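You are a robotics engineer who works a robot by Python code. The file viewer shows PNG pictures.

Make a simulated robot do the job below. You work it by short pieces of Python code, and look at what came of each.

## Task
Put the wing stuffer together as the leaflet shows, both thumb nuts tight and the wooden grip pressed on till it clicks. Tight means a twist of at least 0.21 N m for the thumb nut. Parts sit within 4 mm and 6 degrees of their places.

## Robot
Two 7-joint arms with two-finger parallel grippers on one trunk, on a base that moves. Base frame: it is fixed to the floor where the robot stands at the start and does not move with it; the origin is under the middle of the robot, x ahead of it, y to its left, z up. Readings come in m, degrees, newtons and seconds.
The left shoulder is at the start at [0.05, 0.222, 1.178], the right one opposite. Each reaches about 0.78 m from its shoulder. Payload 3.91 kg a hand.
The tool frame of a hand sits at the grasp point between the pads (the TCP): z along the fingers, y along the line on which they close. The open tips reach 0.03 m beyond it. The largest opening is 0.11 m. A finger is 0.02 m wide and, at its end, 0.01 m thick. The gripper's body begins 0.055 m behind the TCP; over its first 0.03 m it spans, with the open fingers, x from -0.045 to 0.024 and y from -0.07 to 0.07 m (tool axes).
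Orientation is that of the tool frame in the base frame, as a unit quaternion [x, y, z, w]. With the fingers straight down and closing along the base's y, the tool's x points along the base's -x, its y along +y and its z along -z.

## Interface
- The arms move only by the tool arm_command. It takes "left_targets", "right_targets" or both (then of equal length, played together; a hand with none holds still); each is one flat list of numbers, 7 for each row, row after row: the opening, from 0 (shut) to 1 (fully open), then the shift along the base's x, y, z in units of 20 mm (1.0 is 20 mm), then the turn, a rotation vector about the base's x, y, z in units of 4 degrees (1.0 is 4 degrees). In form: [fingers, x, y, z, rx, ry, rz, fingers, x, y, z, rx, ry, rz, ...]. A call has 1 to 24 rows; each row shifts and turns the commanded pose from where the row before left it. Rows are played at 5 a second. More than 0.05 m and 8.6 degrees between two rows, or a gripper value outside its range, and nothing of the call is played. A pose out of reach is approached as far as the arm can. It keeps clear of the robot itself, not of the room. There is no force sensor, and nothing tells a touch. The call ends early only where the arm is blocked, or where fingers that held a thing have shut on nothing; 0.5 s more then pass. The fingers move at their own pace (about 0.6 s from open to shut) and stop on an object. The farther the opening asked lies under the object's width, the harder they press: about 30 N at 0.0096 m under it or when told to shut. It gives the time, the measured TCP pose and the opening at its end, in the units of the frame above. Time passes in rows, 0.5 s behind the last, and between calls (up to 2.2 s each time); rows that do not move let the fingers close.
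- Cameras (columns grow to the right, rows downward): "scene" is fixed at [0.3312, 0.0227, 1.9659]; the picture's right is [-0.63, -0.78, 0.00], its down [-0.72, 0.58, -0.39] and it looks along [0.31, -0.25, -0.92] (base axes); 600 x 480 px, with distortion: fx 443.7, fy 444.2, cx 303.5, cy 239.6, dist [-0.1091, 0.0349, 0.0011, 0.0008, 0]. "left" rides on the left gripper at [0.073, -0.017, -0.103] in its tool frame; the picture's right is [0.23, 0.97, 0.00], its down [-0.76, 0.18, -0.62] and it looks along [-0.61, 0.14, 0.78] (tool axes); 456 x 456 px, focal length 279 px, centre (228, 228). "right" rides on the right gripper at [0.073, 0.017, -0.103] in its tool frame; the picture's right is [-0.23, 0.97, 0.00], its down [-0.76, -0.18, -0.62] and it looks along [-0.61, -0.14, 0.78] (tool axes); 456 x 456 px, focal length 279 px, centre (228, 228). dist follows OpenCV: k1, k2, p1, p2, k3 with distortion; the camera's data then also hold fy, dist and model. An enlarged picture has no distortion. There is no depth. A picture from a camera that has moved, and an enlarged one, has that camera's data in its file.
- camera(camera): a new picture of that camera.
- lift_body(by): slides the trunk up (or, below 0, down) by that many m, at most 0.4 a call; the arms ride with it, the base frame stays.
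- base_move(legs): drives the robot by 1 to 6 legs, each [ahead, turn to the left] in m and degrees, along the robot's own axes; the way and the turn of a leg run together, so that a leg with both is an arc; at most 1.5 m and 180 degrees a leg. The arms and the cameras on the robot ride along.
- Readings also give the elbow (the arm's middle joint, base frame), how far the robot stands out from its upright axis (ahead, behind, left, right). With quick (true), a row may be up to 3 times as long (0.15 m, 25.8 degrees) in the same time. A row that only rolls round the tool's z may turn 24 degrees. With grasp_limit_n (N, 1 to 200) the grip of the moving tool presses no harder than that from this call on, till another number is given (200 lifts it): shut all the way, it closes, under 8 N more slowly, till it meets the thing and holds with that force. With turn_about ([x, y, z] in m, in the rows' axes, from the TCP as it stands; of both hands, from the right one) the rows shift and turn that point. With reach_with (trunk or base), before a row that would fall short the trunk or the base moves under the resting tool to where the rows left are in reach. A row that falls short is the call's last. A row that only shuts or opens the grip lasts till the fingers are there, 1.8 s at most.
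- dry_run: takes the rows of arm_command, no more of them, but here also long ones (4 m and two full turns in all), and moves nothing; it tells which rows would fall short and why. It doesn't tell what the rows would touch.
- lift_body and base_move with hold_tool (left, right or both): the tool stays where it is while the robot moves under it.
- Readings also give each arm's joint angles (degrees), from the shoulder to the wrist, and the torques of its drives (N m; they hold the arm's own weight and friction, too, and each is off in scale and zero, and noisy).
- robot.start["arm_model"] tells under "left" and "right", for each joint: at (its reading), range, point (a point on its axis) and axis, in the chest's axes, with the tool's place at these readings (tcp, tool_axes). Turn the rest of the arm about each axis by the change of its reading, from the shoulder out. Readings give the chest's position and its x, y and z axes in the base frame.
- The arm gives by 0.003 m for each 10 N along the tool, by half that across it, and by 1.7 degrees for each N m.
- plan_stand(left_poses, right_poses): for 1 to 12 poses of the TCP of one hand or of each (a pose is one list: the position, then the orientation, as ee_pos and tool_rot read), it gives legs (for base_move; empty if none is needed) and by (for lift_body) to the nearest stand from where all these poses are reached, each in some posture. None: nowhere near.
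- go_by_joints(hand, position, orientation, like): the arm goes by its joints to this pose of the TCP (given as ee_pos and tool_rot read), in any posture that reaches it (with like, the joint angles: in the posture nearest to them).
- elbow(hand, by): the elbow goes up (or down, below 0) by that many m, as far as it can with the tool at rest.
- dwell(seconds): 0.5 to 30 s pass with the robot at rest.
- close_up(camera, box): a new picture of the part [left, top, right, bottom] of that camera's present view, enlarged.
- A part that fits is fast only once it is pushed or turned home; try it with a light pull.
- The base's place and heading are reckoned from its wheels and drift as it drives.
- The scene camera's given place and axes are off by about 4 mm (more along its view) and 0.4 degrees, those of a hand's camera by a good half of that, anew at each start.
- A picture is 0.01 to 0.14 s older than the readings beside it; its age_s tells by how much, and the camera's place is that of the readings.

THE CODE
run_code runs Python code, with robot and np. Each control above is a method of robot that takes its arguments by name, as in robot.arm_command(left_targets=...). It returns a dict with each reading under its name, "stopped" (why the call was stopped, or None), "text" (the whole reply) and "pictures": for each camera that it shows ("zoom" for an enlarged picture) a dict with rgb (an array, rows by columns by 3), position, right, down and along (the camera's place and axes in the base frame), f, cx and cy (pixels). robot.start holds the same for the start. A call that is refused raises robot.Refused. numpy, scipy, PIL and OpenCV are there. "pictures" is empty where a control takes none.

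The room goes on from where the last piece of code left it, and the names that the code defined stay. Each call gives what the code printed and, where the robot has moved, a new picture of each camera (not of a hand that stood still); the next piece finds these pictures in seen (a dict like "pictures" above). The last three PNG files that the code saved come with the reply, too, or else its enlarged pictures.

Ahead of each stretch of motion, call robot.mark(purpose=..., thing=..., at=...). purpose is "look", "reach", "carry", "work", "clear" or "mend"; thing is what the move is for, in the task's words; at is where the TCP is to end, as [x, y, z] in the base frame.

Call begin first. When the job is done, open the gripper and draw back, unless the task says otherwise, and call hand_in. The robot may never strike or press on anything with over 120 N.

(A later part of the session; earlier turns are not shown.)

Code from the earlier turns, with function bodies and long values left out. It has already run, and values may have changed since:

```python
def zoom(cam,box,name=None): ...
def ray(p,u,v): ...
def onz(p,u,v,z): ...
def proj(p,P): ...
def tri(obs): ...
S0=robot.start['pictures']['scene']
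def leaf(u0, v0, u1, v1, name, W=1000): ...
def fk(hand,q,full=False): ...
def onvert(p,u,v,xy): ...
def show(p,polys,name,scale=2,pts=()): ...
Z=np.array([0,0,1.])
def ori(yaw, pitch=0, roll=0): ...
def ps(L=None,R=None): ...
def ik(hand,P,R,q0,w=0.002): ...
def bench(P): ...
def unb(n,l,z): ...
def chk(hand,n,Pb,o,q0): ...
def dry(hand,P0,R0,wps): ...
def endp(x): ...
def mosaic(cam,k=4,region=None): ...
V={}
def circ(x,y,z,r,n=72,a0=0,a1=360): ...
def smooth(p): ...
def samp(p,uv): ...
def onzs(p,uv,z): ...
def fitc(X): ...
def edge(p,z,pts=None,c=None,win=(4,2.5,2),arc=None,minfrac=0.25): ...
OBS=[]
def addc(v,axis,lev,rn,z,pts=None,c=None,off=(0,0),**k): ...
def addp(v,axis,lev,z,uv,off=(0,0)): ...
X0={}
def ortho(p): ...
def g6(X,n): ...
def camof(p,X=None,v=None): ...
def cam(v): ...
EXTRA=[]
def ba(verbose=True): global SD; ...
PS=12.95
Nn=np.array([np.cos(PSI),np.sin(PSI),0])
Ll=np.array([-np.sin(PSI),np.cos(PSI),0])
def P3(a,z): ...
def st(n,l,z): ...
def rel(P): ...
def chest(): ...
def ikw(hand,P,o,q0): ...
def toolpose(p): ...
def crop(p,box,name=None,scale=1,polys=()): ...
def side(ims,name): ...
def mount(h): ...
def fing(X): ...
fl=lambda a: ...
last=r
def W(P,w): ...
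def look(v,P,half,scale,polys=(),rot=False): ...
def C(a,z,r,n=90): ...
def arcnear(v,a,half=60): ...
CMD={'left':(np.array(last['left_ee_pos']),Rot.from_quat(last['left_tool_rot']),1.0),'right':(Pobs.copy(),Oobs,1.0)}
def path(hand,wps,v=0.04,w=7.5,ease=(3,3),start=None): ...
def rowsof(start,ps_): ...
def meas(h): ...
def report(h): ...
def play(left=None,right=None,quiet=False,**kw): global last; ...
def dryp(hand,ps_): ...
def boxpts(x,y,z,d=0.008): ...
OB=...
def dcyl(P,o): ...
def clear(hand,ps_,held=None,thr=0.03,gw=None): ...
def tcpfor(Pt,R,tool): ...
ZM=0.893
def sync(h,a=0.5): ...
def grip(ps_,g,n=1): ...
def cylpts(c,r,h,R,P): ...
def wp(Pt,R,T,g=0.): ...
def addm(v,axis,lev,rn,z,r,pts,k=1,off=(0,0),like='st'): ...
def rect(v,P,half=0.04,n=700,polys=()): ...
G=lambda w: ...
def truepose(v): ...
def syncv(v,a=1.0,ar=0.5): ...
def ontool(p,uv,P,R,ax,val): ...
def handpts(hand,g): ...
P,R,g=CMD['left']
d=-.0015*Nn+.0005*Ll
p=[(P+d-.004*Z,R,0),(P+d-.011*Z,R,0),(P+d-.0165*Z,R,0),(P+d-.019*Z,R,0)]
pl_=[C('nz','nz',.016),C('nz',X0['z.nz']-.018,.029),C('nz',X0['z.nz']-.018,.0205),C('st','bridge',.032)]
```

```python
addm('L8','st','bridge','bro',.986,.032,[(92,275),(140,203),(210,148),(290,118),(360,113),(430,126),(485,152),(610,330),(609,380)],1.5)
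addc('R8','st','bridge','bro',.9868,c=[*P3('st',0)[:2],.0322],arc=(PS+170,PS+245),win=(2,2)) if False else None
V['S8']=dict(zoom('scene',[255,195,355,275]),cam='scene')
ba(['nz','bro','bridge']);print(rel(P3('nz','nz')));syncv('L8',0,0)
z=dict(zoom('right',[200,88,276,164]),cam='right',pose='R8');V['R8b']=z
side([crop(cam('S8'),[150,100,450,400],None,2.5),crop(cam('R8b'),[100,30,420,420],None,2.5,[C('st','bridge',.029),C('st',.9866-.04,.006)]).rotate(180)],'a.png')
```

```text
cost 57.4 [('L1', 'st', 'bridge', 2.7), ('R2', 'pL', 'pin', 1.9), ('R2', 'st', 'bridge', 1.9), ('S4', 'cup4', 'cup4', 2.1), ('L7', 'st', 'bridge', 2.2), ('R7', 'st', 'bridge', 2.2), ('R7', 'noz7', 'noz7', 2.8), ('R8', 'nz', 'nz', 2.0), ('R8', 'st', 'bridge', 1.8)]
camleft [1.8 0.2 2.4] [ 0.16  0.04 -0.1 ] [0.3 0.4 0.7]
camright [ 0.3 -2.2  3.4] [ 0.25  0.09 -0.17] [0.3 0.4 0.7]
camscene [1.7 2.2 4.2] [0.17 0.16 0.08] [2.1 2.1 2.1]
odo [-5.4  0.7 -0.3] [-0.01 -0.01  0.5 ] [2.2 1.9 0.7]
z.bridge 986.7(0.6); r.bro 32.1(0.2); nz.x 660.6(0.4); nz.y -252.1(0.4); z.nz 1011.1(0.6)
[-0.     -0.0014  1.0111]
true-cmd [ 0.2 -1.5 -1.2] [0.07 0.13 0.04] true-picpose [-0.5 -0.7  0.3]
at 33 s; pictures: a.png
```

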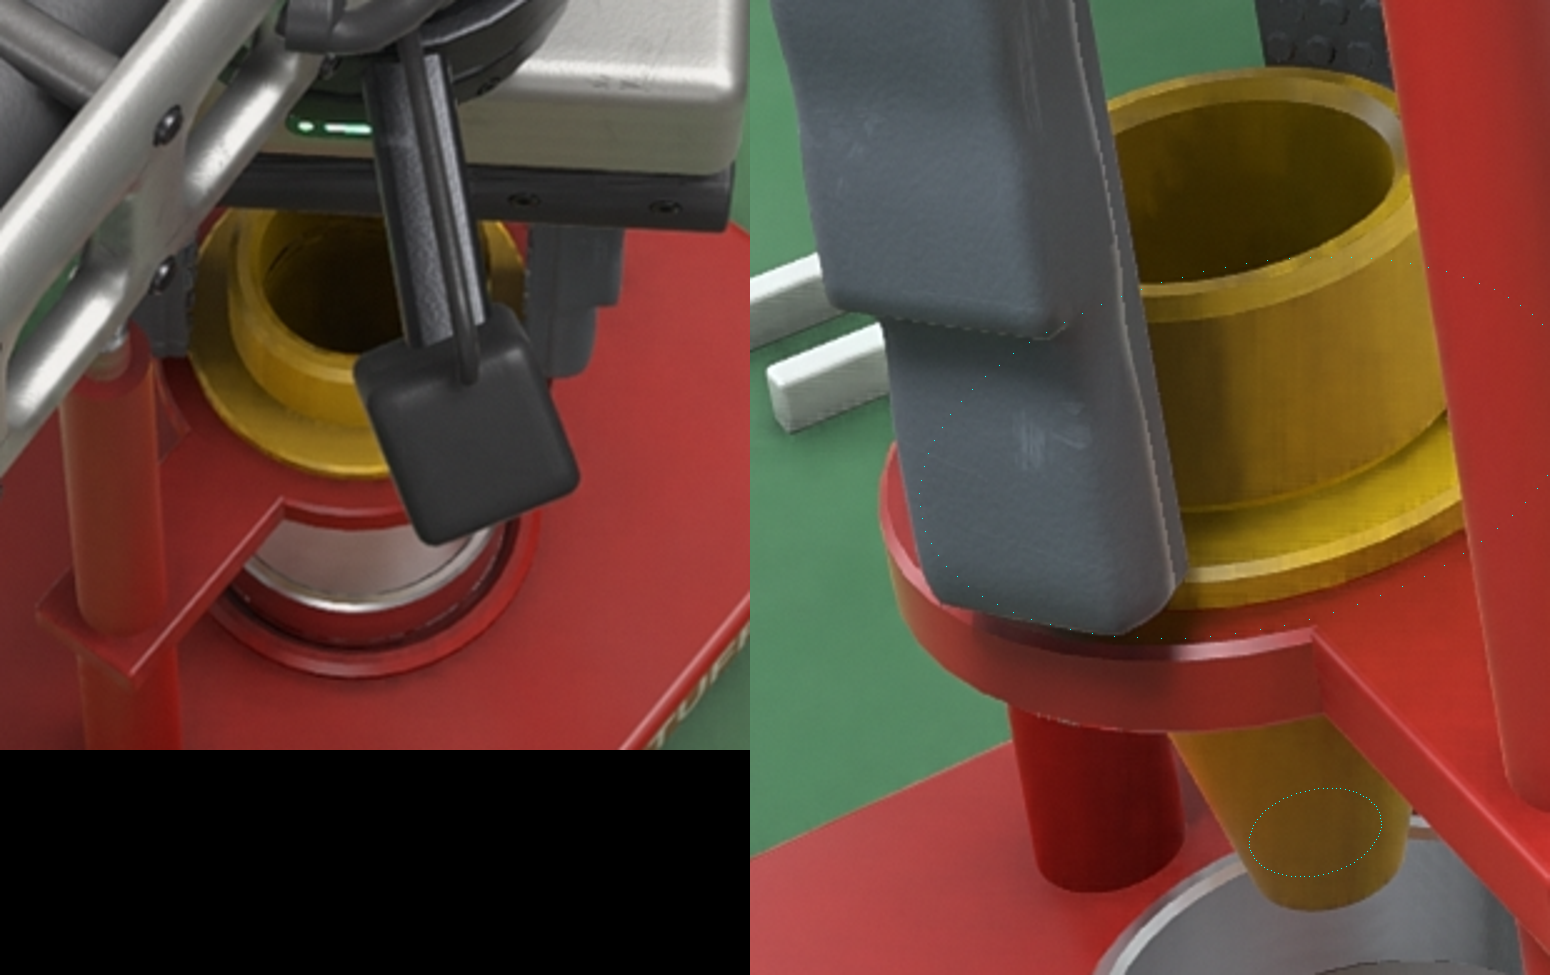

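```python
V['S8h']=dict(zoom('scene',[165,215,265,295]),cam='scene');V['R8h']=dict(zoom('right',[165,125,241,201]),cam='right',pose='R8')
pl_=[C('noz',.943,.025),C('noz',.943,.019)]
side([look('S8h',P3('noz',.943),90,4,pl_),look('R8h',P3('noz',.943),90,4,pl_,True)],'a.png')
pl_=[C('noz',z,r,600) for z,r in ((.943,.025),(.9439,.028),(.9469,.028),(.9659,.019),(.9479,.0205))]
crop(cam('L2'),[0,400,420,780],None,2.2,pl_).rotate(180).save('b.png')
```

```text
at 33 s; pictures: a.png, b.png
```

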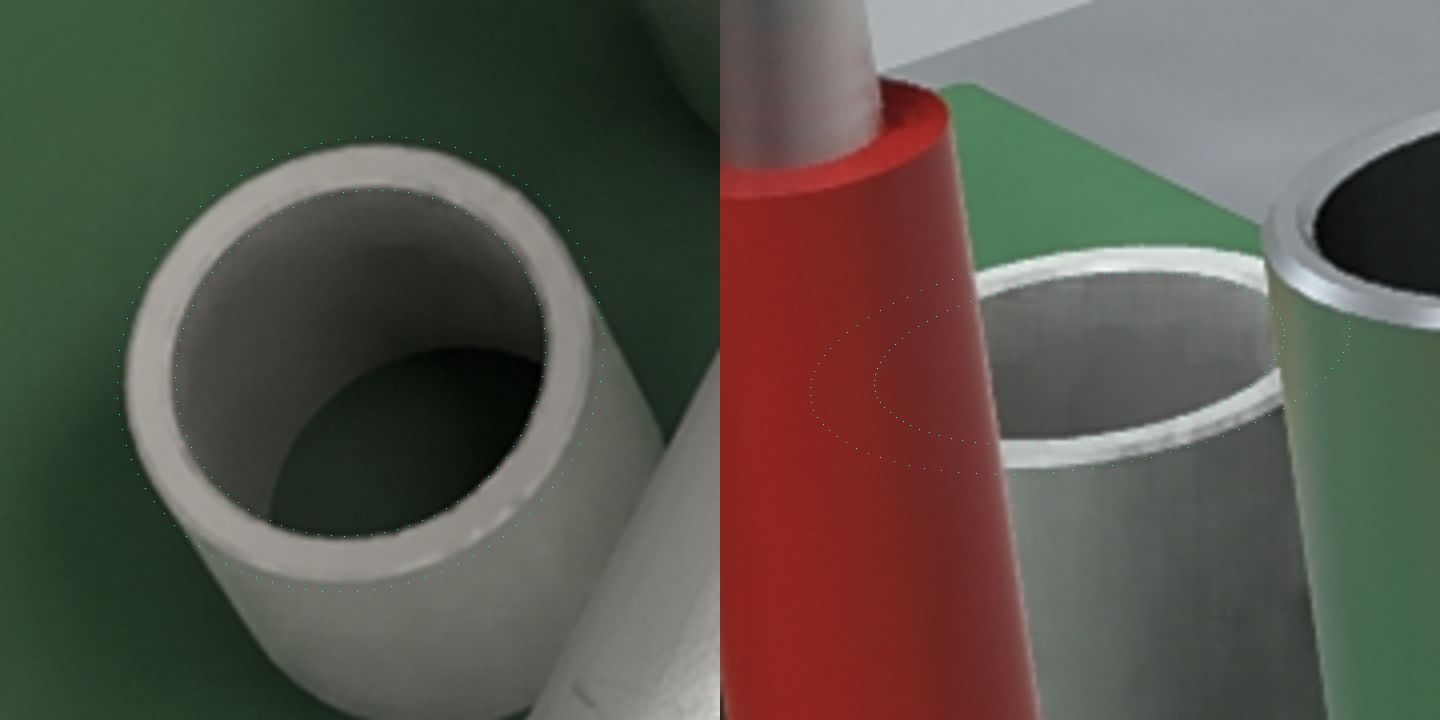

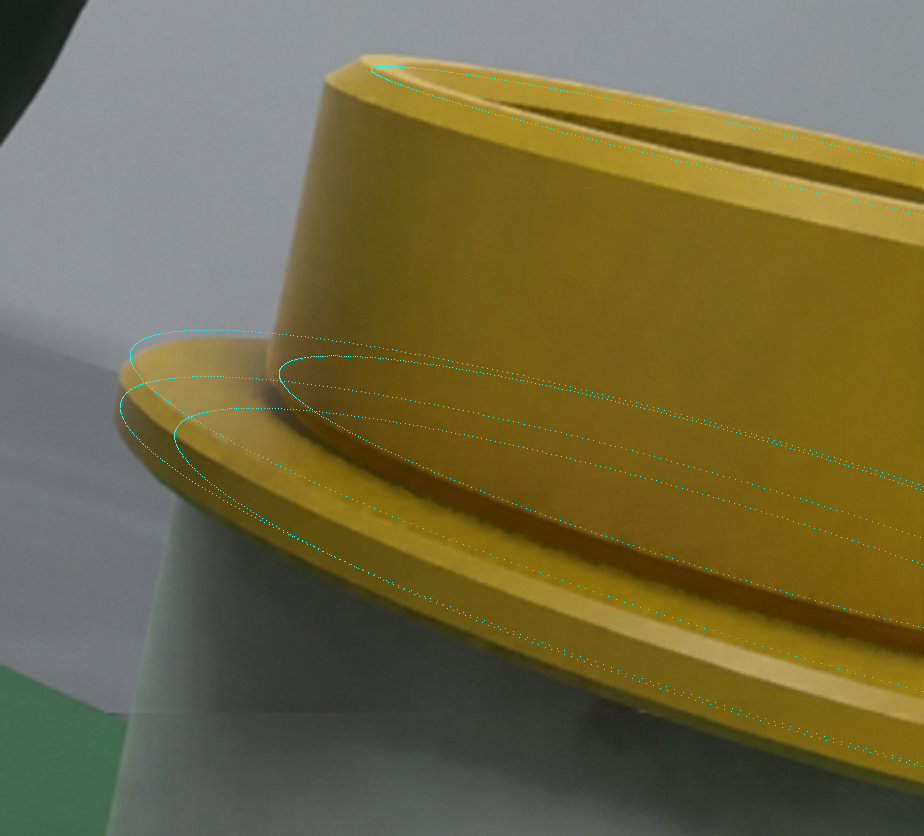

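```python
syncv('L8',0.6,0.5)
OB['nz']=('nz',.0205,.98,1.011);OB['nzf']=('nz',.029,.98,.991)
P,R,g=CMD['left']
Gb=P3('bar_',.9815);Ob=ori(PS-15)
pL_=path('left',[(P+.04*Z,R,g),(st(.02,.004,1.085),R,g),(st(.1,.065,1.075),ori(PS-35),G(.064)),(Gb+.04*Z,Ob,G(.068))],v=.03,ease=(3,3));clear('left',pL_);print(dryp('left',pL_))
Or=ori(PS+58);Gr=P3('ring',ZM+.0305)
pR_=path('right',[(st(.07,-.16,1.08),ori(PS+62,14),G(.08)),(Gr+.025*Z,Or,G(.072))],v=.035,ease=(3,3));clear('right',pR_);d=dryp('right',pR_);print(d)
assert 'every' in d
robot.mark(purpose='clear',thing='nozzle',at=fl(pL_[3][0]))
pR_=[CMD['right']]*3+pR_
print([(np.linalg.norm((a[0]-b[0])[:2])*1000).round() for a,b in zip(pL_+[pL_[-1]]*9,pR_)])
```

```text
true-cmd [ 0.2 -1.5 -1.2] [0.07 0.13 0.04] true-picpose [-0.5 -0.7  0.3]
12 rows; q end [  99.   16.  -98.   68.  -80.   88. -146.] min [  99.    8.  -98.   68.  -80.   87. -156.] max [ 105.   16.  -90.   95.  -75.   93. -146.] elbow [0.54  0.058 1.219]
{'finger-postL': (30, 0), 'finger-postR': (25, 3), 'finger-bridge': (16, 0), 'finger-nz': (5, 0), 'finger-nzf': (11, 0), 'body-postL': (16, 0), 'body-postR': (9, 0), 'body-pinL': (20, 0), 'body-pinR': (11, 0), 'wrist-pinL': (26, 0), 'wrist-pinR': (25, 0), 'finger-pinR': (29, 3), 'finger-barrel': (17, 11)}
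every row is in reach
12 rows; q end [ 86.  31. -91.  81.  87. -86.  -7.] min [ 86.  31. -91.  81.  87. -90. -25.] max [ 96.  89. -66. 128. 126. -78.  -6.] elbow [ 0.677 -0.572  1.158]
{'finger-plate': (24, 11), 'finger-mat': (25, 11)}
every row is in reach
[np.float64(215.0), np.float64(215.0), np.float64(218.0), np.float64(227.0), np.float64(238.0), np.float64(244.0), np.float64(250.0), np.float64(256.0), np.float64(261.0), np.float64(264.0), np.float64(262.0), np.float64(254.0), np.float64(241.0), np.float64(233.0), np.float64(229.0)]
at 33 s; pictures: scene
```

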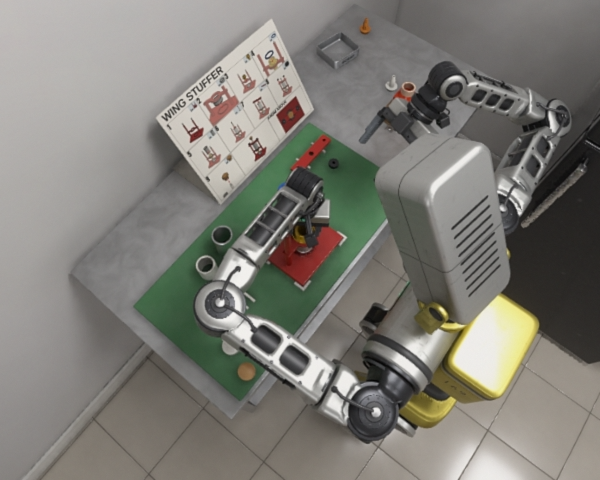

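```python
robot.mark(purpose='reach',thing='seal ring (right hand) and barrel (left hand)',at=fl(Gr))
play(left=pL_,right=pR_)
def shot(v,h,P,half=76,pose=None):
    r=robot.camera(camera=h)['pictures'][h] if False else (last['pictures'].get(h) or LASTP[h]);LASTP[h]=r
    s=proj(r,P);W,H=(600,480) if h=='scene' else (456,456);hx=half*W/H
    cx=float(np.clip(s[0],hx,W-hx));cy=float(np.clip(s[1],half,H-half))
    V[v]=dict(zoom(h,[cx-hx,cy-half,cx+hx,cy+half]),cam=h,pose=pose or v)
LASTP={'scene':S0}
def full(v,k=1.5,polys=(),rot=False):
    p=cam(v);im=crop(p,[0,0,p['rgb'].shape[1],p['rgb'].shape[0]],None,k,polys);return im.rotate(180) if rot else im
shot('L9','left',P3('bar_','barrel'));shot('R9','right',P3('ring','ring'))
side([full('L9',1.5,[C('bar_','barrel',.0218)]),full('R9',1.5,[C('ring','ring',.028),C('ring','ring',.0215)])],'a.png')
```

```text
left t 36.2 rel [ 156.6  123.9 1021.6] err mm [1.1 0.1 0.1] deg [ 0.22 -0.06 -0.24] open 0.0661 
  q [98.9, 16.4, -98.4, 67.4, -80.0, 88.1, -146.5] tq [17.85, 0.32, 6.71, -1.61, 0.0, -0.08, -0.05] elbow [0.5407, 0.0557, 1.2197] chest [0.2831, -0.3045, 1.1767]
right t 36.2 rel [ 140.3 -105.   949.3] err mm [ 1.7 -0.5  0.8] deg [0.11 0.04 0.25] open 0.0739 
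  q [85.3, 30.6, -90.0, 80.7, 86.5, -86.9, -6.8] tq [12.94, 1.02, 6.37, 0.83, -0.14, 0.04, 0.0] elbow [0.6782, -0.5723, 1.1547] chest [0.2831, -0.3045, 1.1767]
Traceback (most recent call last):
  File "code46", line 12, in <module>
    shot('L9','left',P3('bar_','barrel'));shot('R9','right',P3('ring','ring'))
    ~~~~^^^^^^^^^^^^^^^^^^^^^^^^^^^^^^^^^
  File "code46", line 5, in shot
    r=robot.camera(camera=h)['pictures'][h] if False else (last['pictures'].get(h) or LASTP[h]);LASTP[h]=r
                                                                                      ~~~~~^^^
KeyError: 'left'
at 36 s; pictures: scene, right, left
```

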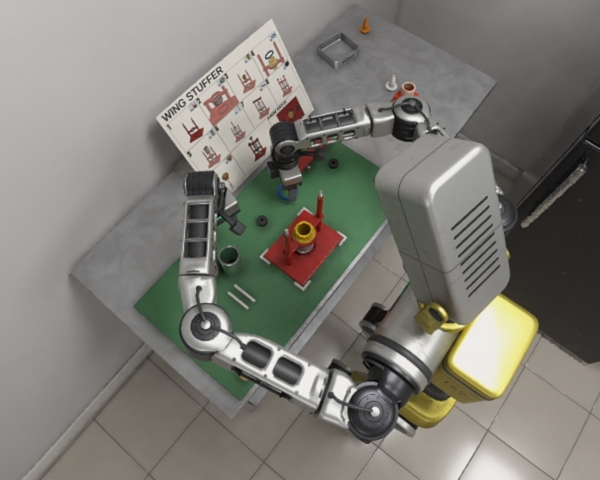

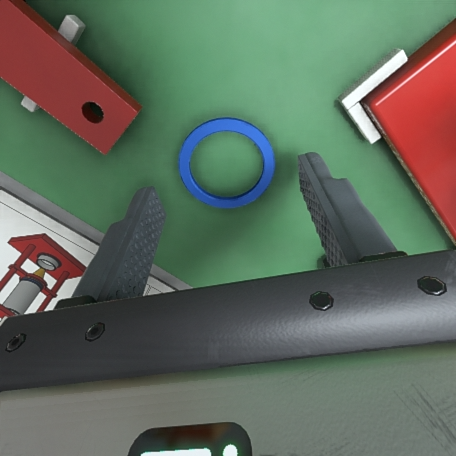

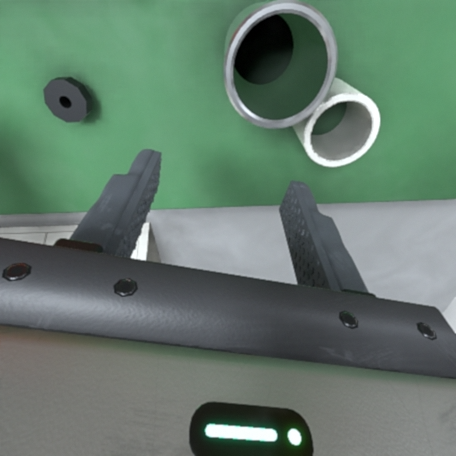

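```python
def nomcam(h):
    if h=='scene': return dict(camof(dict(S0,cam='scene')))
    P,R=meas(h);m=mount(h);return dict(position=P+R.apply(m['position']),right=R.apply(m['right']),down=R.apply(m['down']),along=R.apply(m['along']),f=279.3,cx=228,cy=228)
def shot(v,h,P,half=76,pose=None):
    s=proj(nomcam(h),P);W,H=(600,480) if h=='scene' else (456,456);hx=half*W/H
    cx=float(np.clip(s[0],hx,W-hx));cy=float(np.clip(s[1],half,H-half))
    V[v]=dict(zoom(h,[cx-hx,cy-half,cx+hx,cy+half]),cam=h,pose=pose or v)
V['L9']=dict(zoom('left',[210,0,390,180]),cam='left',pose='L9');shot('L9n','left',P3('n1','nut'),38,'L9');shot('R9','right',P3('ring','ring'),60);shot('S9','scene',P3('bar_',.95)-.04*Nn,45)
shot('R9b','right',P3('bL','bar'),60,'R9');shot('S9s','scene',P3('st',1.0),55)
side([full('L9',1,[C('noz',.943,.019)]),full('L9n',1,[C('n1','nut',.014)]),full('R9',1,[C('ring','ring',.028),C('ring','ring',.0215)])],'a.png')
side([full('S9',1),full('S9s',1,[C('nz','nz',.016),C('pL','pin',.004),C('pR','pin',.004)]),full('R9b',1,[C('bL','bar',.005)])],'b.png')
```

```text
at 36 s; pictures: a.png, b.png
```

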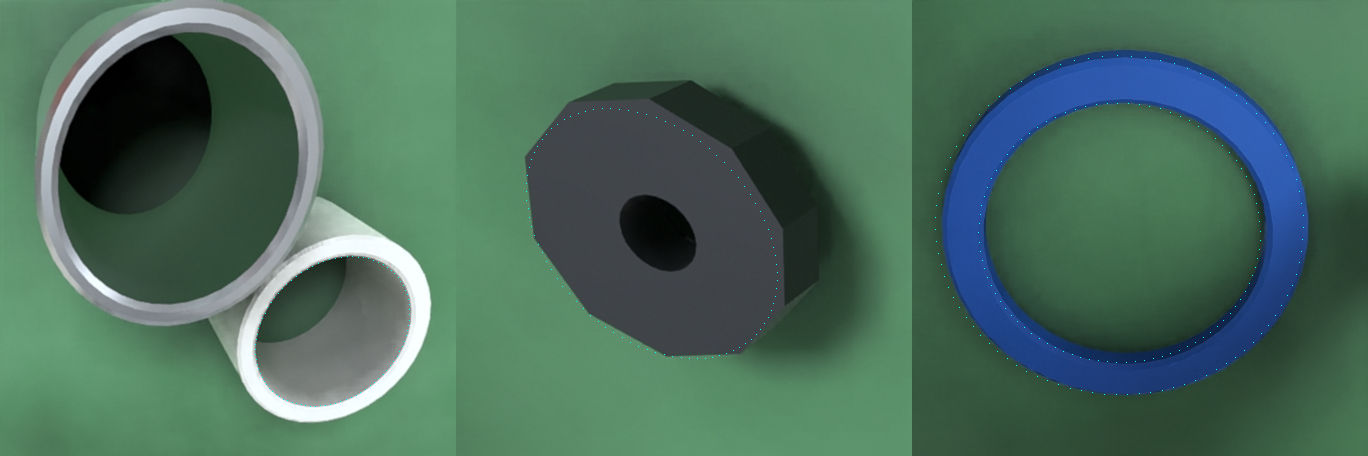

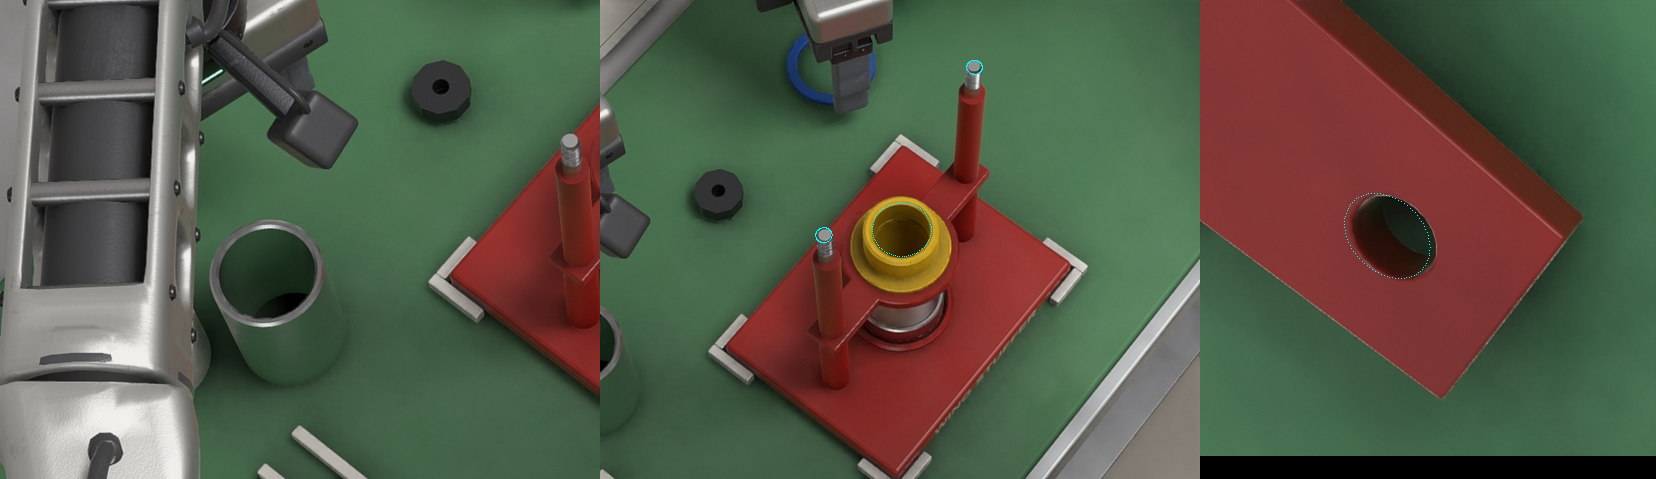

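```python
def auto(v,a,lev,rn,r=None,**k): addc(v,a,lev,rn,X0['z.'+lev],c=[*P3(a,0)[:2],r or X0['r.'+rn]],**k)
addc('L9','b2','barrel','bari',.9765,[(58,185),(190,31),(300,150),(165,304)])
addc('S9','b2','barrel','bari',.9765,[(219,275),(268,226),(316,270),(265,319)])
addp('L9n','n1','nut',.909,(658-456,233))
auto('R9','ring','ring','ringo',win=(6,3,2),arc=tuple(np.array(arcnear('R9','ring',110))+180))
addc('R9','ring','ring','ringi',.8973,c=[*P3('ring',0)[:2],.0215],win=(6,3,2),arc=arcnear('R9','ring',85))
addc('R9b','bL','bar','bh',.911,c=[*P3('bL',0)[:2],.005],win=(6,3,2))
auto('S9s','nz','nz','nozi');addp('S9s','pL','pin',1.1,proj(cam('S9s'),P3('pL','pin'))) if False else None
ba(['b2','ring','nz','mat','bh','bL','z.bar']);print(rel(P3('b2','barrel')),rel(P3('nz','nz')));syncv('R9',0.8);syncv('L9',0.7)
```

```text
L9 b2 barrel bari [ 0.7294 -0.0798  0.0219] 120
S9 b2 barrel bari [ 0.7399 -0.0783  0.0219] 110
R9 ring ring ringo [ 0.8182 -0.321   0.0279] 115
R9 ring ring ringi [ 0.8184 -0.3206  0.0217] 116
R9b bL bar bh [ 0.8531 -0.3835  0.0049] 105
S9s nz nz nozi [ 0.6601 -0.251   0.0158] 120
cost 64.6 [('L1', 'st', 'bridge', 2.7), ('R2', 'pL', 'pin', 2.0), ('R2', 'st', 'bridge', 2.0), ('S4', 'cup4', 'cup4', 2.1), ('L7', 'st', 'bridge', 2.4), ('R7', 'st', 'bridge', 2.1), ('R7', 'noz7', 'noz7', 2.9), ('R8', 'nz', 'nz', 1.9), ('L8', 'st', 'bridge', 1.8), ('S9s', 'nz', 'nz', 2.0)]
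camleft [1.7 0.1 2.4] [ 0.15  0.06 -0.11] [0.3 0.4 0.7]
camright [ 0.3 -2.2  3.4] [ 0.26  0.1  -0.16] [0.3 0.3 0.7]
camscene [1.6 1.3 4. ] [0.12 0.17 0.07] [2.  2.1 2. ]
odo [-5.4  0.5 -0.3] [-0.01 -0.    0.51] [2.2 1.8 0.7]
z.barrel 977.2(0.7); ring.x 818.7(0.5); ring.y -321.4(0.4); bL.x 853.2(0.6); bL.y -383.9(0.5); z.bar 911.8(0.8); z.ring 898.2(0.7); r.ringo 27.9(0.1); z.mat 894.8(0.7); nz.x 660.4(0.4); nz.y -251.7(0.4); z.nz 1010.9(0.6); b2.x 730.1(0.5); b2.y -78.6(0.5); r.ringi 21.6(0.1); r.bh 4.9(0.1)
[0.1067 0.152  0.9772] [-0.0001 -0.0011  1.0109]
true-cmd [ 0.4  1.1 -0.3] [ 0.07 -0.01  0.32] true-picpose [ 0.2 -0.7  0.1]
true-cmd [-0.1  0.5 -0.2] [ 0.22 -0.02 -0.4 ] true-picpose [-0.3 -0.4  0.8]
at 36 s; pictures: none, as the robot has not moved
```

```python
ZM=0.894;OB['barrel']=('b2',.026,ZM,.9775)
Gr=P3('ring',.925);Gb=P3('b2',.982)
pR_=grip(path('right',[(Gr,Or,G(.072))],v=.015,ease=(2,3)),0.0)
pL_=path('left',[(Gb+.04*Z,Ob,G(.068))],v=.025,ease=(2,2));clear('left',pL_)
play(right=pR_,left=pL_,grasp_limit_n=20)
shot('R10','right',P3('ring','ring'),76)
full('R10',1.5,[C('ring','ring',.028),C('ring','ring',.0215)]).save('a.png')
```

```text
4 rows; q end [ 101.   27.  -99.   86.  -80.   87. -138.] min [  99.   18.  -99.   71.  -80.   87. -145.] max [ 101.   27.  -98.   86.  -80.   88. -138.] elbow [0.508 0.105 1.224]
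{'finger-barrel': (15, 1)}
left t 38.4 rel [ 107.   151.8 1022.9] err mm [ 0.3 -0.2  0.9] deg [0.25 0.06 0.33] open 0.0661 
  q [100.5, 27.4, -98.4, 86.3, -80.5, 87.4, -138.2] tq [16.17, 0.41, 7.11, -1.31, -0.04, -0.04, -0.04] elbow [0.51, 0.106, 1.223] chest [0.2831, -0.3045, 1.1766]
right t 38.4 rel [ 138.3 -105.5  925.1] err mm [-0.2 -1.   0.1] deg [ 0.04 -0.11 -0.33] open 0.0548 
  q [82.9, 30.7, -90.6, 80.4, 84.7, -84.7, -6.5] tq [12.92, 0.48, 6.31, 1.16, -0.15, -0.07, 0.01] elbow [0.6778, -0.5734, 1.1411] chest [0.2831, -0.3045, 1.1766]
at 38 s; pictures: scene, right, left, a.png
```

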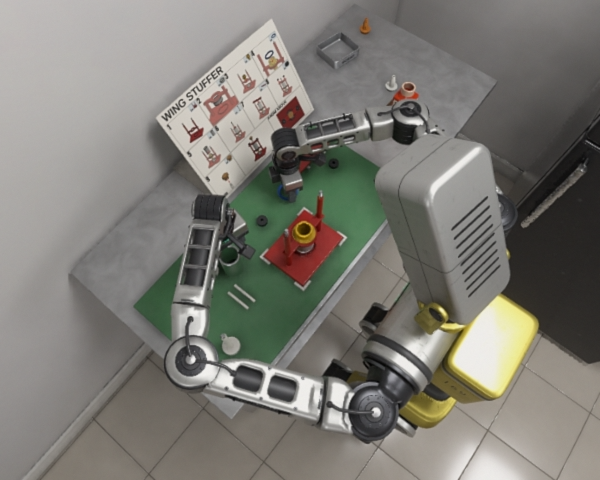

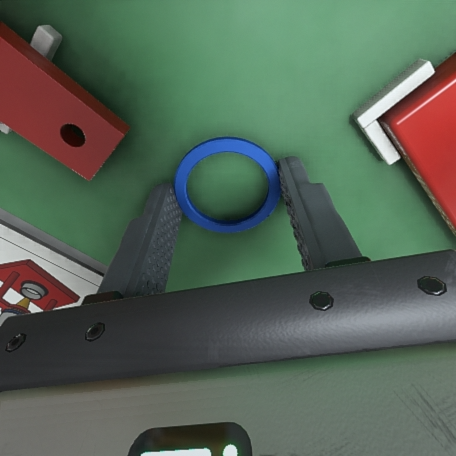

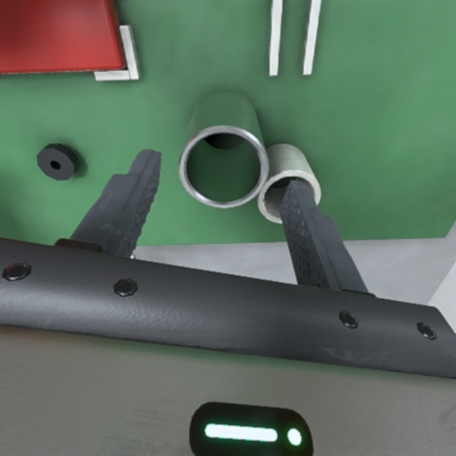

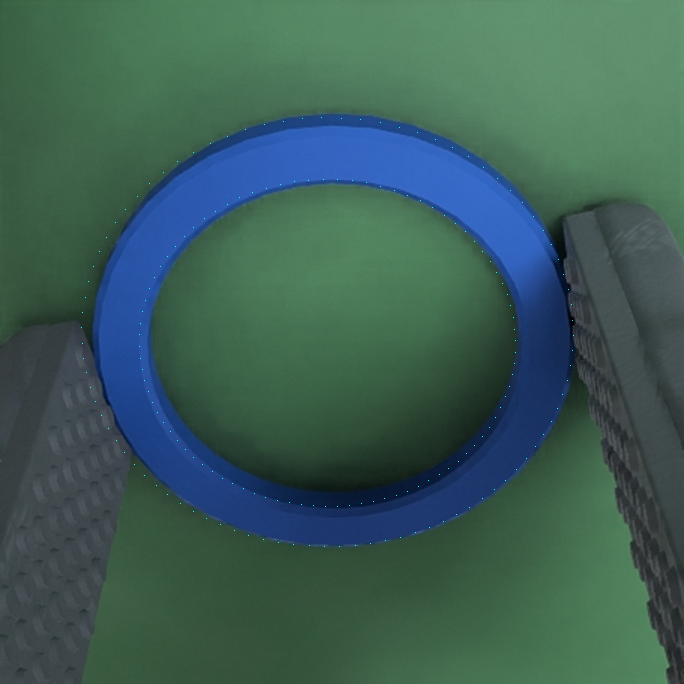

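```python
def intool(v,z,pts=None,c=None,**k):
    # circle in the tool frame at tool z
    m=camof(mount(V[v]['cam']));p=dict(V[v]);p.update({a:m[a] for a in ('position','right','down','along')})
    c,e=edge(p,z,pts,c,**k);print('in tool',(c*1000).round(2),len(e));return c,p
c,_=intool('R10',.0268,c=[0,0,.0216],arc=(-85,85),win=(8,3,2));c,_=intool('R10',.0268,c=[c[0],c[1],.028],arc=(110,250),win=(4,2))
P,R,_=CMD['right'];held=cylpts(P3('ring',ZM),.028,.004,R,P)
ringT=np.array([0,0,.031])
w=[(P+.035*Z,R,0),(st(.115,-.06,1.035),R,0),(st(.05,-.008,1.062),R,0),wp(P3('nz',1.016),R,ringT)]
p=path('right',w,v=.03,ease=(3,5));fin=wp(P3('nz',.9915),R,ringT);clear('right',p+[fin],held,gw=.51);d=dryp('right',p);print(d)
```

```text
in tool [-0.56  0.08 21.46] 101
in tool [-0.7   0.09 27.67] 114
14 rows; q end [ 93.  24. -86. 108.  94. -94.  27.] min [ 84.  23. -90.  80.  85. -98.  -7.] max [ 96.  31. -83. 108.  97. -86.  27.] elbow [ 0.683 -0.539  1.19 ]
{'finger-mat': (10, 0), 'finger-plate': (26, 0), 'held-mat': (9, 0), 'finger-nz': (8, 13), 'body-pinL': (10, 12), 'held-nz': (7, 13), 'finger-postL': (22, 9), 'finger-pinL': (26, 9), 'body-postL': (6, 13), 'held-postR': (23, 12), 'body-pinR': (21, 12), 'held-postL': (25, 11), 'finger-nzf': (1, 13), 'body-postR': (17, 13), 'held-nzf': (0, 13), 'held-bridge': (5, 13), 'finger-bridge': (6, 13), 'wrist-pinL': (19, 13), 'wrist-pinR': (18, 13)}
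every row is in reach
at 38 s; pictures: scene
```

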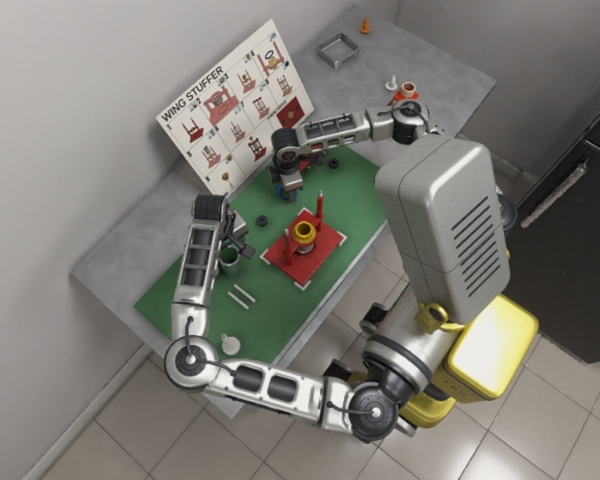

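```python
ringT=np.array([-.0006,0,.031]);R2=ori(PS+53)
w=[(P+.035*Z,R,0),(st(.115,-.06,1.035),ori(PS+56),0),(st(.05,-.008,1.062),R2,0),wp(P3('nz',1.016),R2,ringT)]
p=path('right',w,v=.03,ease=(3,5))
robot.mark(purpose='carry',thing='seal ring',at=fl(fin[0]))
play(right=p)
shot('R11','right',P3('nz',1.012),76);shot('S11','scene',P3('nz',1.012),40)
pl_=[C('nz','nz',.016),C('nz',1.02,.028)]
side([full('R11',1.5,pl_),look('S11',P3('nz',1.012),110,3,pl_)],'a.png')
```

```text
right t 41.3 rel [  -1.3   -2.8 1049.4] err mm [-0.8 -1.2  2.4] deg [ 0.11  0.04 -0.03] open 0.0548 
  q [94.5, 24.2, -83.4, 107.7, 96.6, -96.6, 32.4] tq [10.81, 0.93, 6.29, -0.65, -0.01, -0.05, -0.09] elbow [0.6832, -0.5373, 1.2006] chest [0.2831, -0.3045, 1.1772]
at 41 s; pictures: scene, right, a.png
```

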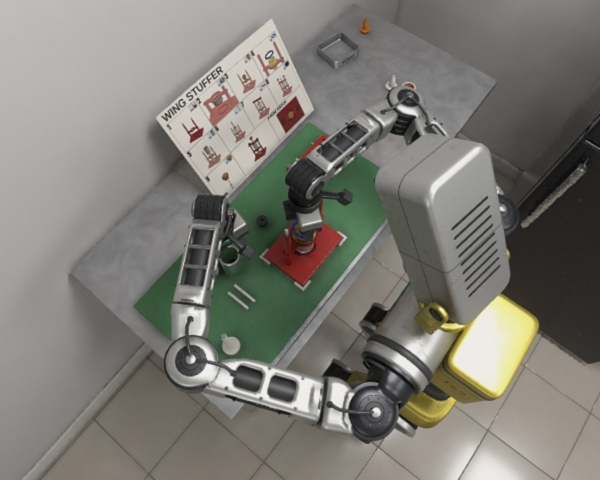

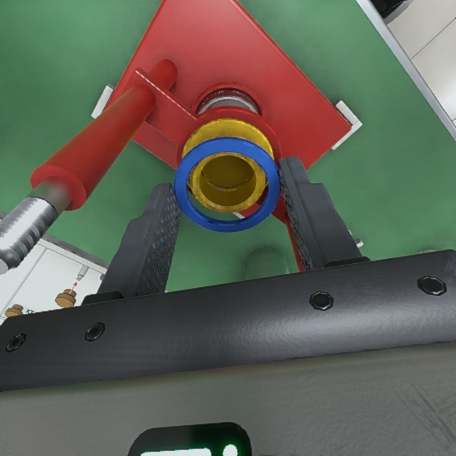

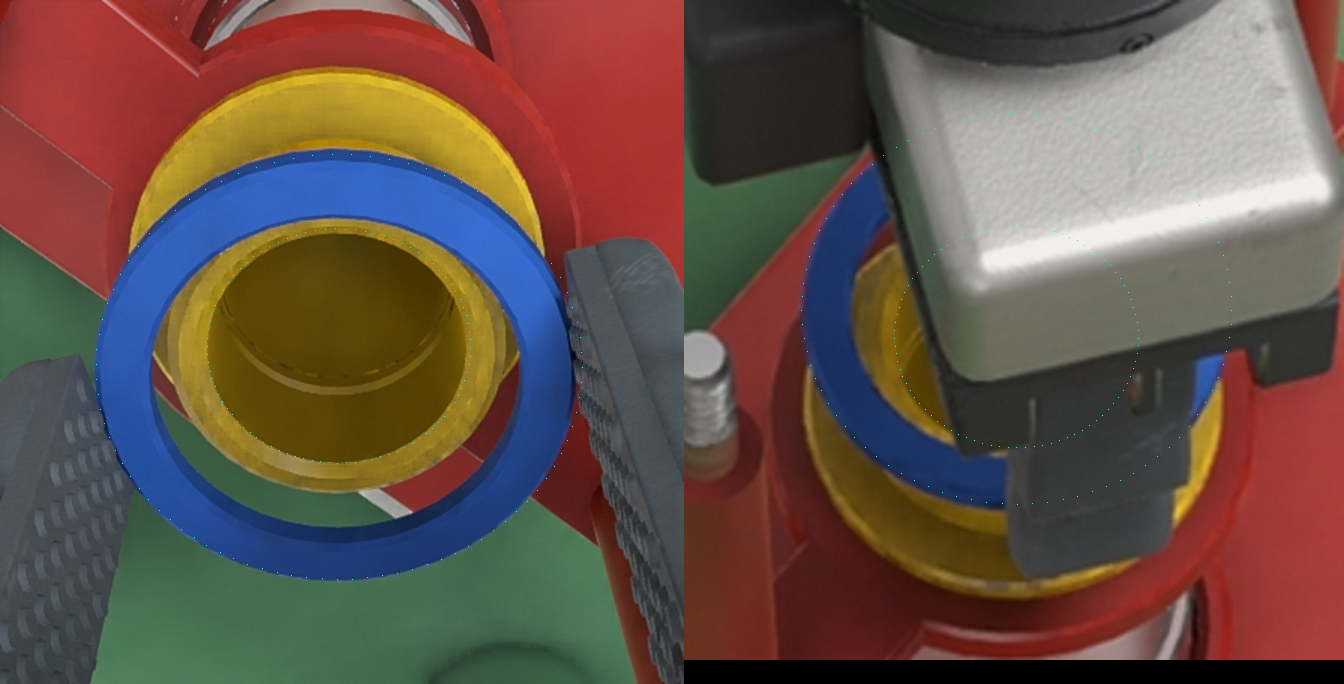

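```python
auto('R11','nz','nz','nozi',win=(5,3,2))
X0.update({'rg.x':X0['nz.x'],'rg.y':X0['nz.y'],'z.rg':1.02})
auto('R11','rg','rg','ringo',win=(4,3,2),arc=tuple(np.array(arcnear('R11','rg',70))+180))
auto('R11','rg','rg','ringi',win=(4,3,2),arc=arcnear('R11','rg',85))
s=proj(cam('S11'),P3('nz',1.012));o=(int(s[0]-110),int(s[1]-110))
addm('S11','rg','rg','ringo',1.02,.028,[(868,157),(825,220),(804,300),(820,380),(870,450),(940,492),(1000,503)],3,(684-3*o[0],-3*o[1]))
ba(['rg','nz']);print(rel(P3('rg','rg'))-rel(P3('nz','nz')));syncv('R11',0,0)
```

```text
R11 nz nz nozi [ 0.6608 -0.2517  0.0157] 120
R11 rg rg ringo [ 0.6608 -0.2519  0.0281] 108
R11 rg rg ringi [ 0.6609 -0.2517  0.0215] 112
cost 67.5 [('L1', 'st', 'bridge', 2.7), ('R2', 'pL', 'pin', 2.0), ('R2', 'st', 'bridge', 1.9), ('S4', 'cup4', 'cup4', 2.1), ('L7', 'st', 'bridge', 2.4), ('R7', 'st', 'bridge', 2.1), ('R7', 'noz7', 'noz7', 2.8), ('R8', 'nz', 'nz', 1.9), ('L8', 'st', 'bridge', 1.8), ('S9s', 'nz', 'nz', 2.0), ('S11', 'rg', 'rg', 1.8)]
camleft [1.7 0.1 2.4] [ 0.15  0.06 -0.11] [0.3 0.4 0.7]
camright [ 0.3 -2.2  3.4] [ 0.26  0.09 -0.16] [0.3 0.3 0.7]
camscene [1.7 1.4 4.1] [0.13 0.16 0.07] [2.  2.1 2. ]
odo [-5.4  0.5 -0.3] [-0.01 -0.    0.5 ] [2.2 1.8 0.7]
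nz.x 660.5(0.4); nz.y -251.7(0.4); z.nz 1010.8(0.6); rg.x 660.6(0.4); rg.y -251.7(0.4); z.rg 1020.2(0.7)
[ 0.0001 -0.0001  0.0094]
true-cmd [-0.1 -0.4  0.7] [0.14 0.08 0.14] true-picpose [-0.7 -0.3  0.5]
at 41 s; pictures: none, as the robot has not moved
```

```python
syncv('R11',0.8,0.5)
P,R,g=CMD['right']
play(right=[(P-d*Z,R,0) for d in (.004,.008,.013,.019,.023,.0245)])
shot('R12','right',P3('nz',1.0),76)
full('R12',1.5,[C('nz','nz',.016),C('nz',.995,.028)]).save('a.png')
```

```text
true-cmd [-0.1 -0.4  0.7] [0.14 0.08 0.14] true-picpose [-0.7 -0.3  0.5]
right t 42.7 rel [  -0.3   -2.9 1023.8] err mm [ 0.3 -1.   0.7] deg [ 0.19 -0.07 -0.1 ] open 0.0548 
  q [91.9, 24.6, -85.2, 108.7, 93.4, -94.6, 32.6] tq [9.48, 0.44, 5.14, 0.09, -0.18, 0.03, -0.02] elbow [0.6816, -0.5424, 1.1878] chest [0.2831, -0.3032, 1.1774]
at 43 s; pictures: scene, right, a.png
```

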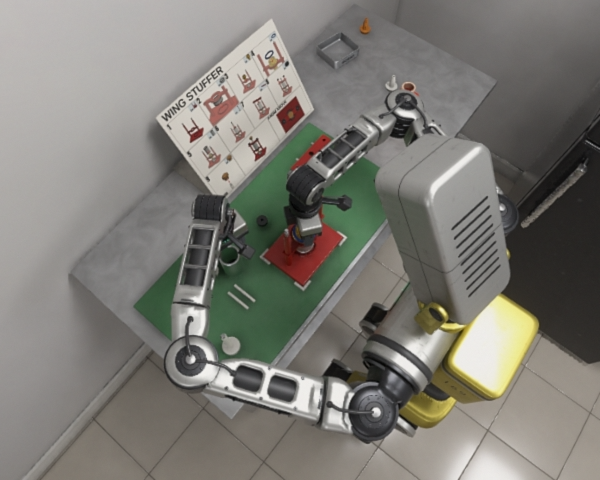

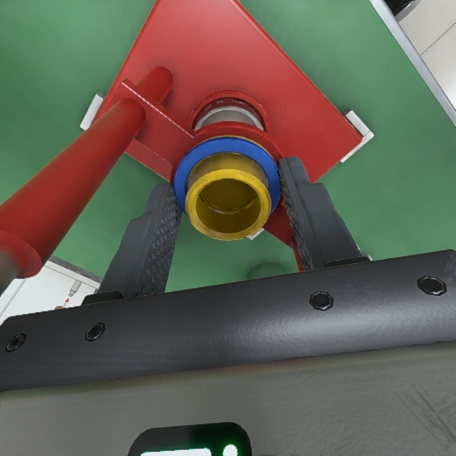

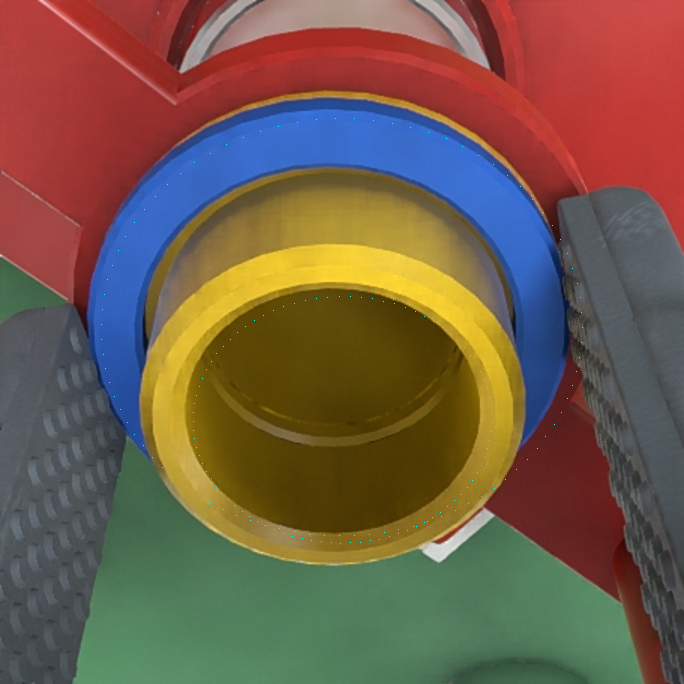

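```python
shot('L10','left',P3('b2','barrel'),60);auto('L10','b2','barrel','bari',win=(8,3,2))
ba(['b2']);syncv('L10',0.7)
full('L10',1,[C('b2','barrel',.0218)]).save('a.png')
P,R,g=CMD['right'];s0=(P,R,G(.066))
Pw=st(.095,-.17,1.12);Ow=ori(PS+119,40)
pR_=[s0]+path('right',[(P+.04*Z,R,s0[2]),(st(.025,-.006,1.095),ori(PS+58),s0[2]),(st(.08,-.08,1.12),ori(PS+85,16),G(.06)),(Pw,Ow,G(.06))],v=.03,ease=(3,3),start=s0)
clear('right',pR_);print(dryp('right',pR_))
Gb=P3('b2',.982);pL_=path('left',[(Gb,Ob,G(.068))],v=.02,ease=(2,2));clear('left',pL_)
```

```text
L10 b2 barrel bari [ 0.7306 -0.0769  0.0221] 62
cost 72.1 [('L1', 'st', 'bridge', 2.7), ('R2', 'pL', 'pin', 2.0), ('R2', 'st', 'bridge', 1.9), ('S4', 'cup4', 'cup4', 2.1), ('L7', 'st', 'bridge', 2.4), ('R7', 'st', 'bridge', 2.2), ('R7', 'noz7', 'noz7', 2.8), ('R8', 'nz', 'nz', 1.9), ('R8', 'st', 'bridge', 1.8), ('L8', 'st', 'bridge', 1.8), ('S9s', 'nz', 'nz', 2.0), ('S11', 'rg', 'rg', 1.9)]
camleft [1.7 0.1 2.6] [ 0.16  0.07 -0.11] [0.3 0.4 0.7]
camright [ 0.3 -2.2  3.5] [ 0.25  0.1  -0.17] [0.3 0.3 0.7]
camscene [1.7 1.3 3.7] [0.12 0.17 0.07] [2.  2.1 2. ]
odo [-5.3  0.6 -0.3] [-0.01 -0.    0.51] [2.2 1.8 0.7]
b2.x 730.1(0.5); b2.y -78.3(0.4)
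true-cmd [ 0.2  0.6 -0.6] [0.3  0.01 0.11] true-picpose [-0.  -1.3 -1.7]
16 rows; q end [  84.   45.  -61.   73.  120. -108.  -77.] min [  84.   23.  -85.   73.   93. -108.  -77.] max [ 99.  46. -61. 108. 120. -95.  32.] elbow [ 0.652 -0.641  1.163]
{'finger-postR': (22, 7), 'finger-bridge': (7, 0), 'finger-nz': (12, 0), 'finger-nzf': (4, 0), 'body-postL': (10, 0), 'body-postR': (13, 0), 'body-pinL': (14, 0), 'body-pinR': (17, 0), 'wrist-pinL': (21, 0), 'wrist-pinR': (17, 0), 'finger-postL': (25, 4), 'finger-pinL': (29, 4), 'finger-pinR': (19, 7)}
every row is in reach
3 rows; q end [  97.   27. -101.   87.  -84.   83. -138.] min [  97.   27. -101.   86.  -84.   83. -138.] max [  99.   27.  -99.   87.  -81.   86. -138.] elbow [0.511 0.107 1.206]
{'finger-barrel': (8, 1), 'finger-noz': (9, 2)}
at 43 s; pictures: scene, a.png
```

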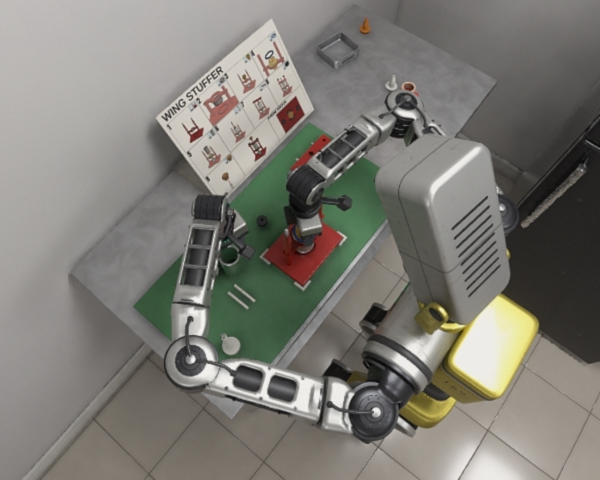

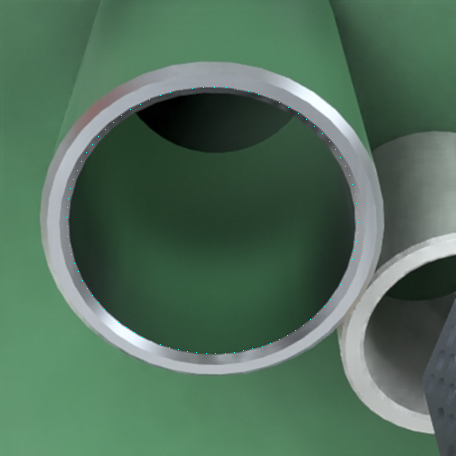

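```python
robot.mark(purpose='clear',thing='seal ring',at=fl(Pw))
play(right=pR_)
robot.mark(purpose='reach',thing='barrel',at=fl(Gb))
play(left=grip(pL_,0.0),grasp_limit_n=25)
shot('L11','left',P3('b2','barrel'),76);shot('R13','right',P3('nz',1.03),60)
side([full('L11',1.5,[C('b2','barrel',.0218)]),full('R13',1.5,[C('nz','nz',.016),C('nz',.995,.028),C('pL','pin',.003),C('pR','pin',.003)],True)],'a.png')
```

```text
right t 46.6 rel [  94.7 -169.4 1120.8] err mm [-0.3  0.6  0.8] deg [-0.16  0.22  0.04] open 0.0598 
  q [83.9, 44.6, -61.6, 73.3, 120.7, -108.0, -77.3] tq [12.59, 0.64, 5.64, 1.1, 0.41, 0.05, -0.06] elbow [0.6523, -0.6417, 1.1664] chest [0.2835, -0.3043, 1.1787]
left t 48.5 rel [107.2 150.6 982.1] err mm [ 0.6 -1.6  0.1] deg [-0.17 -0.19  0.1 ] open 0.0512 
  q [96.4, 27.4, -100.2, 86.8, -84.0, 82.8, -137.6] tq [16.02, 0.64, 7.13, -1.29, -0.03, -0.06, -0.04] elbow [0.5096, 0.1045, 1.2059] chest [0.2835, -0.3043, 1.1787]
at 49 s; pictures: scene, right, left, a.png
```

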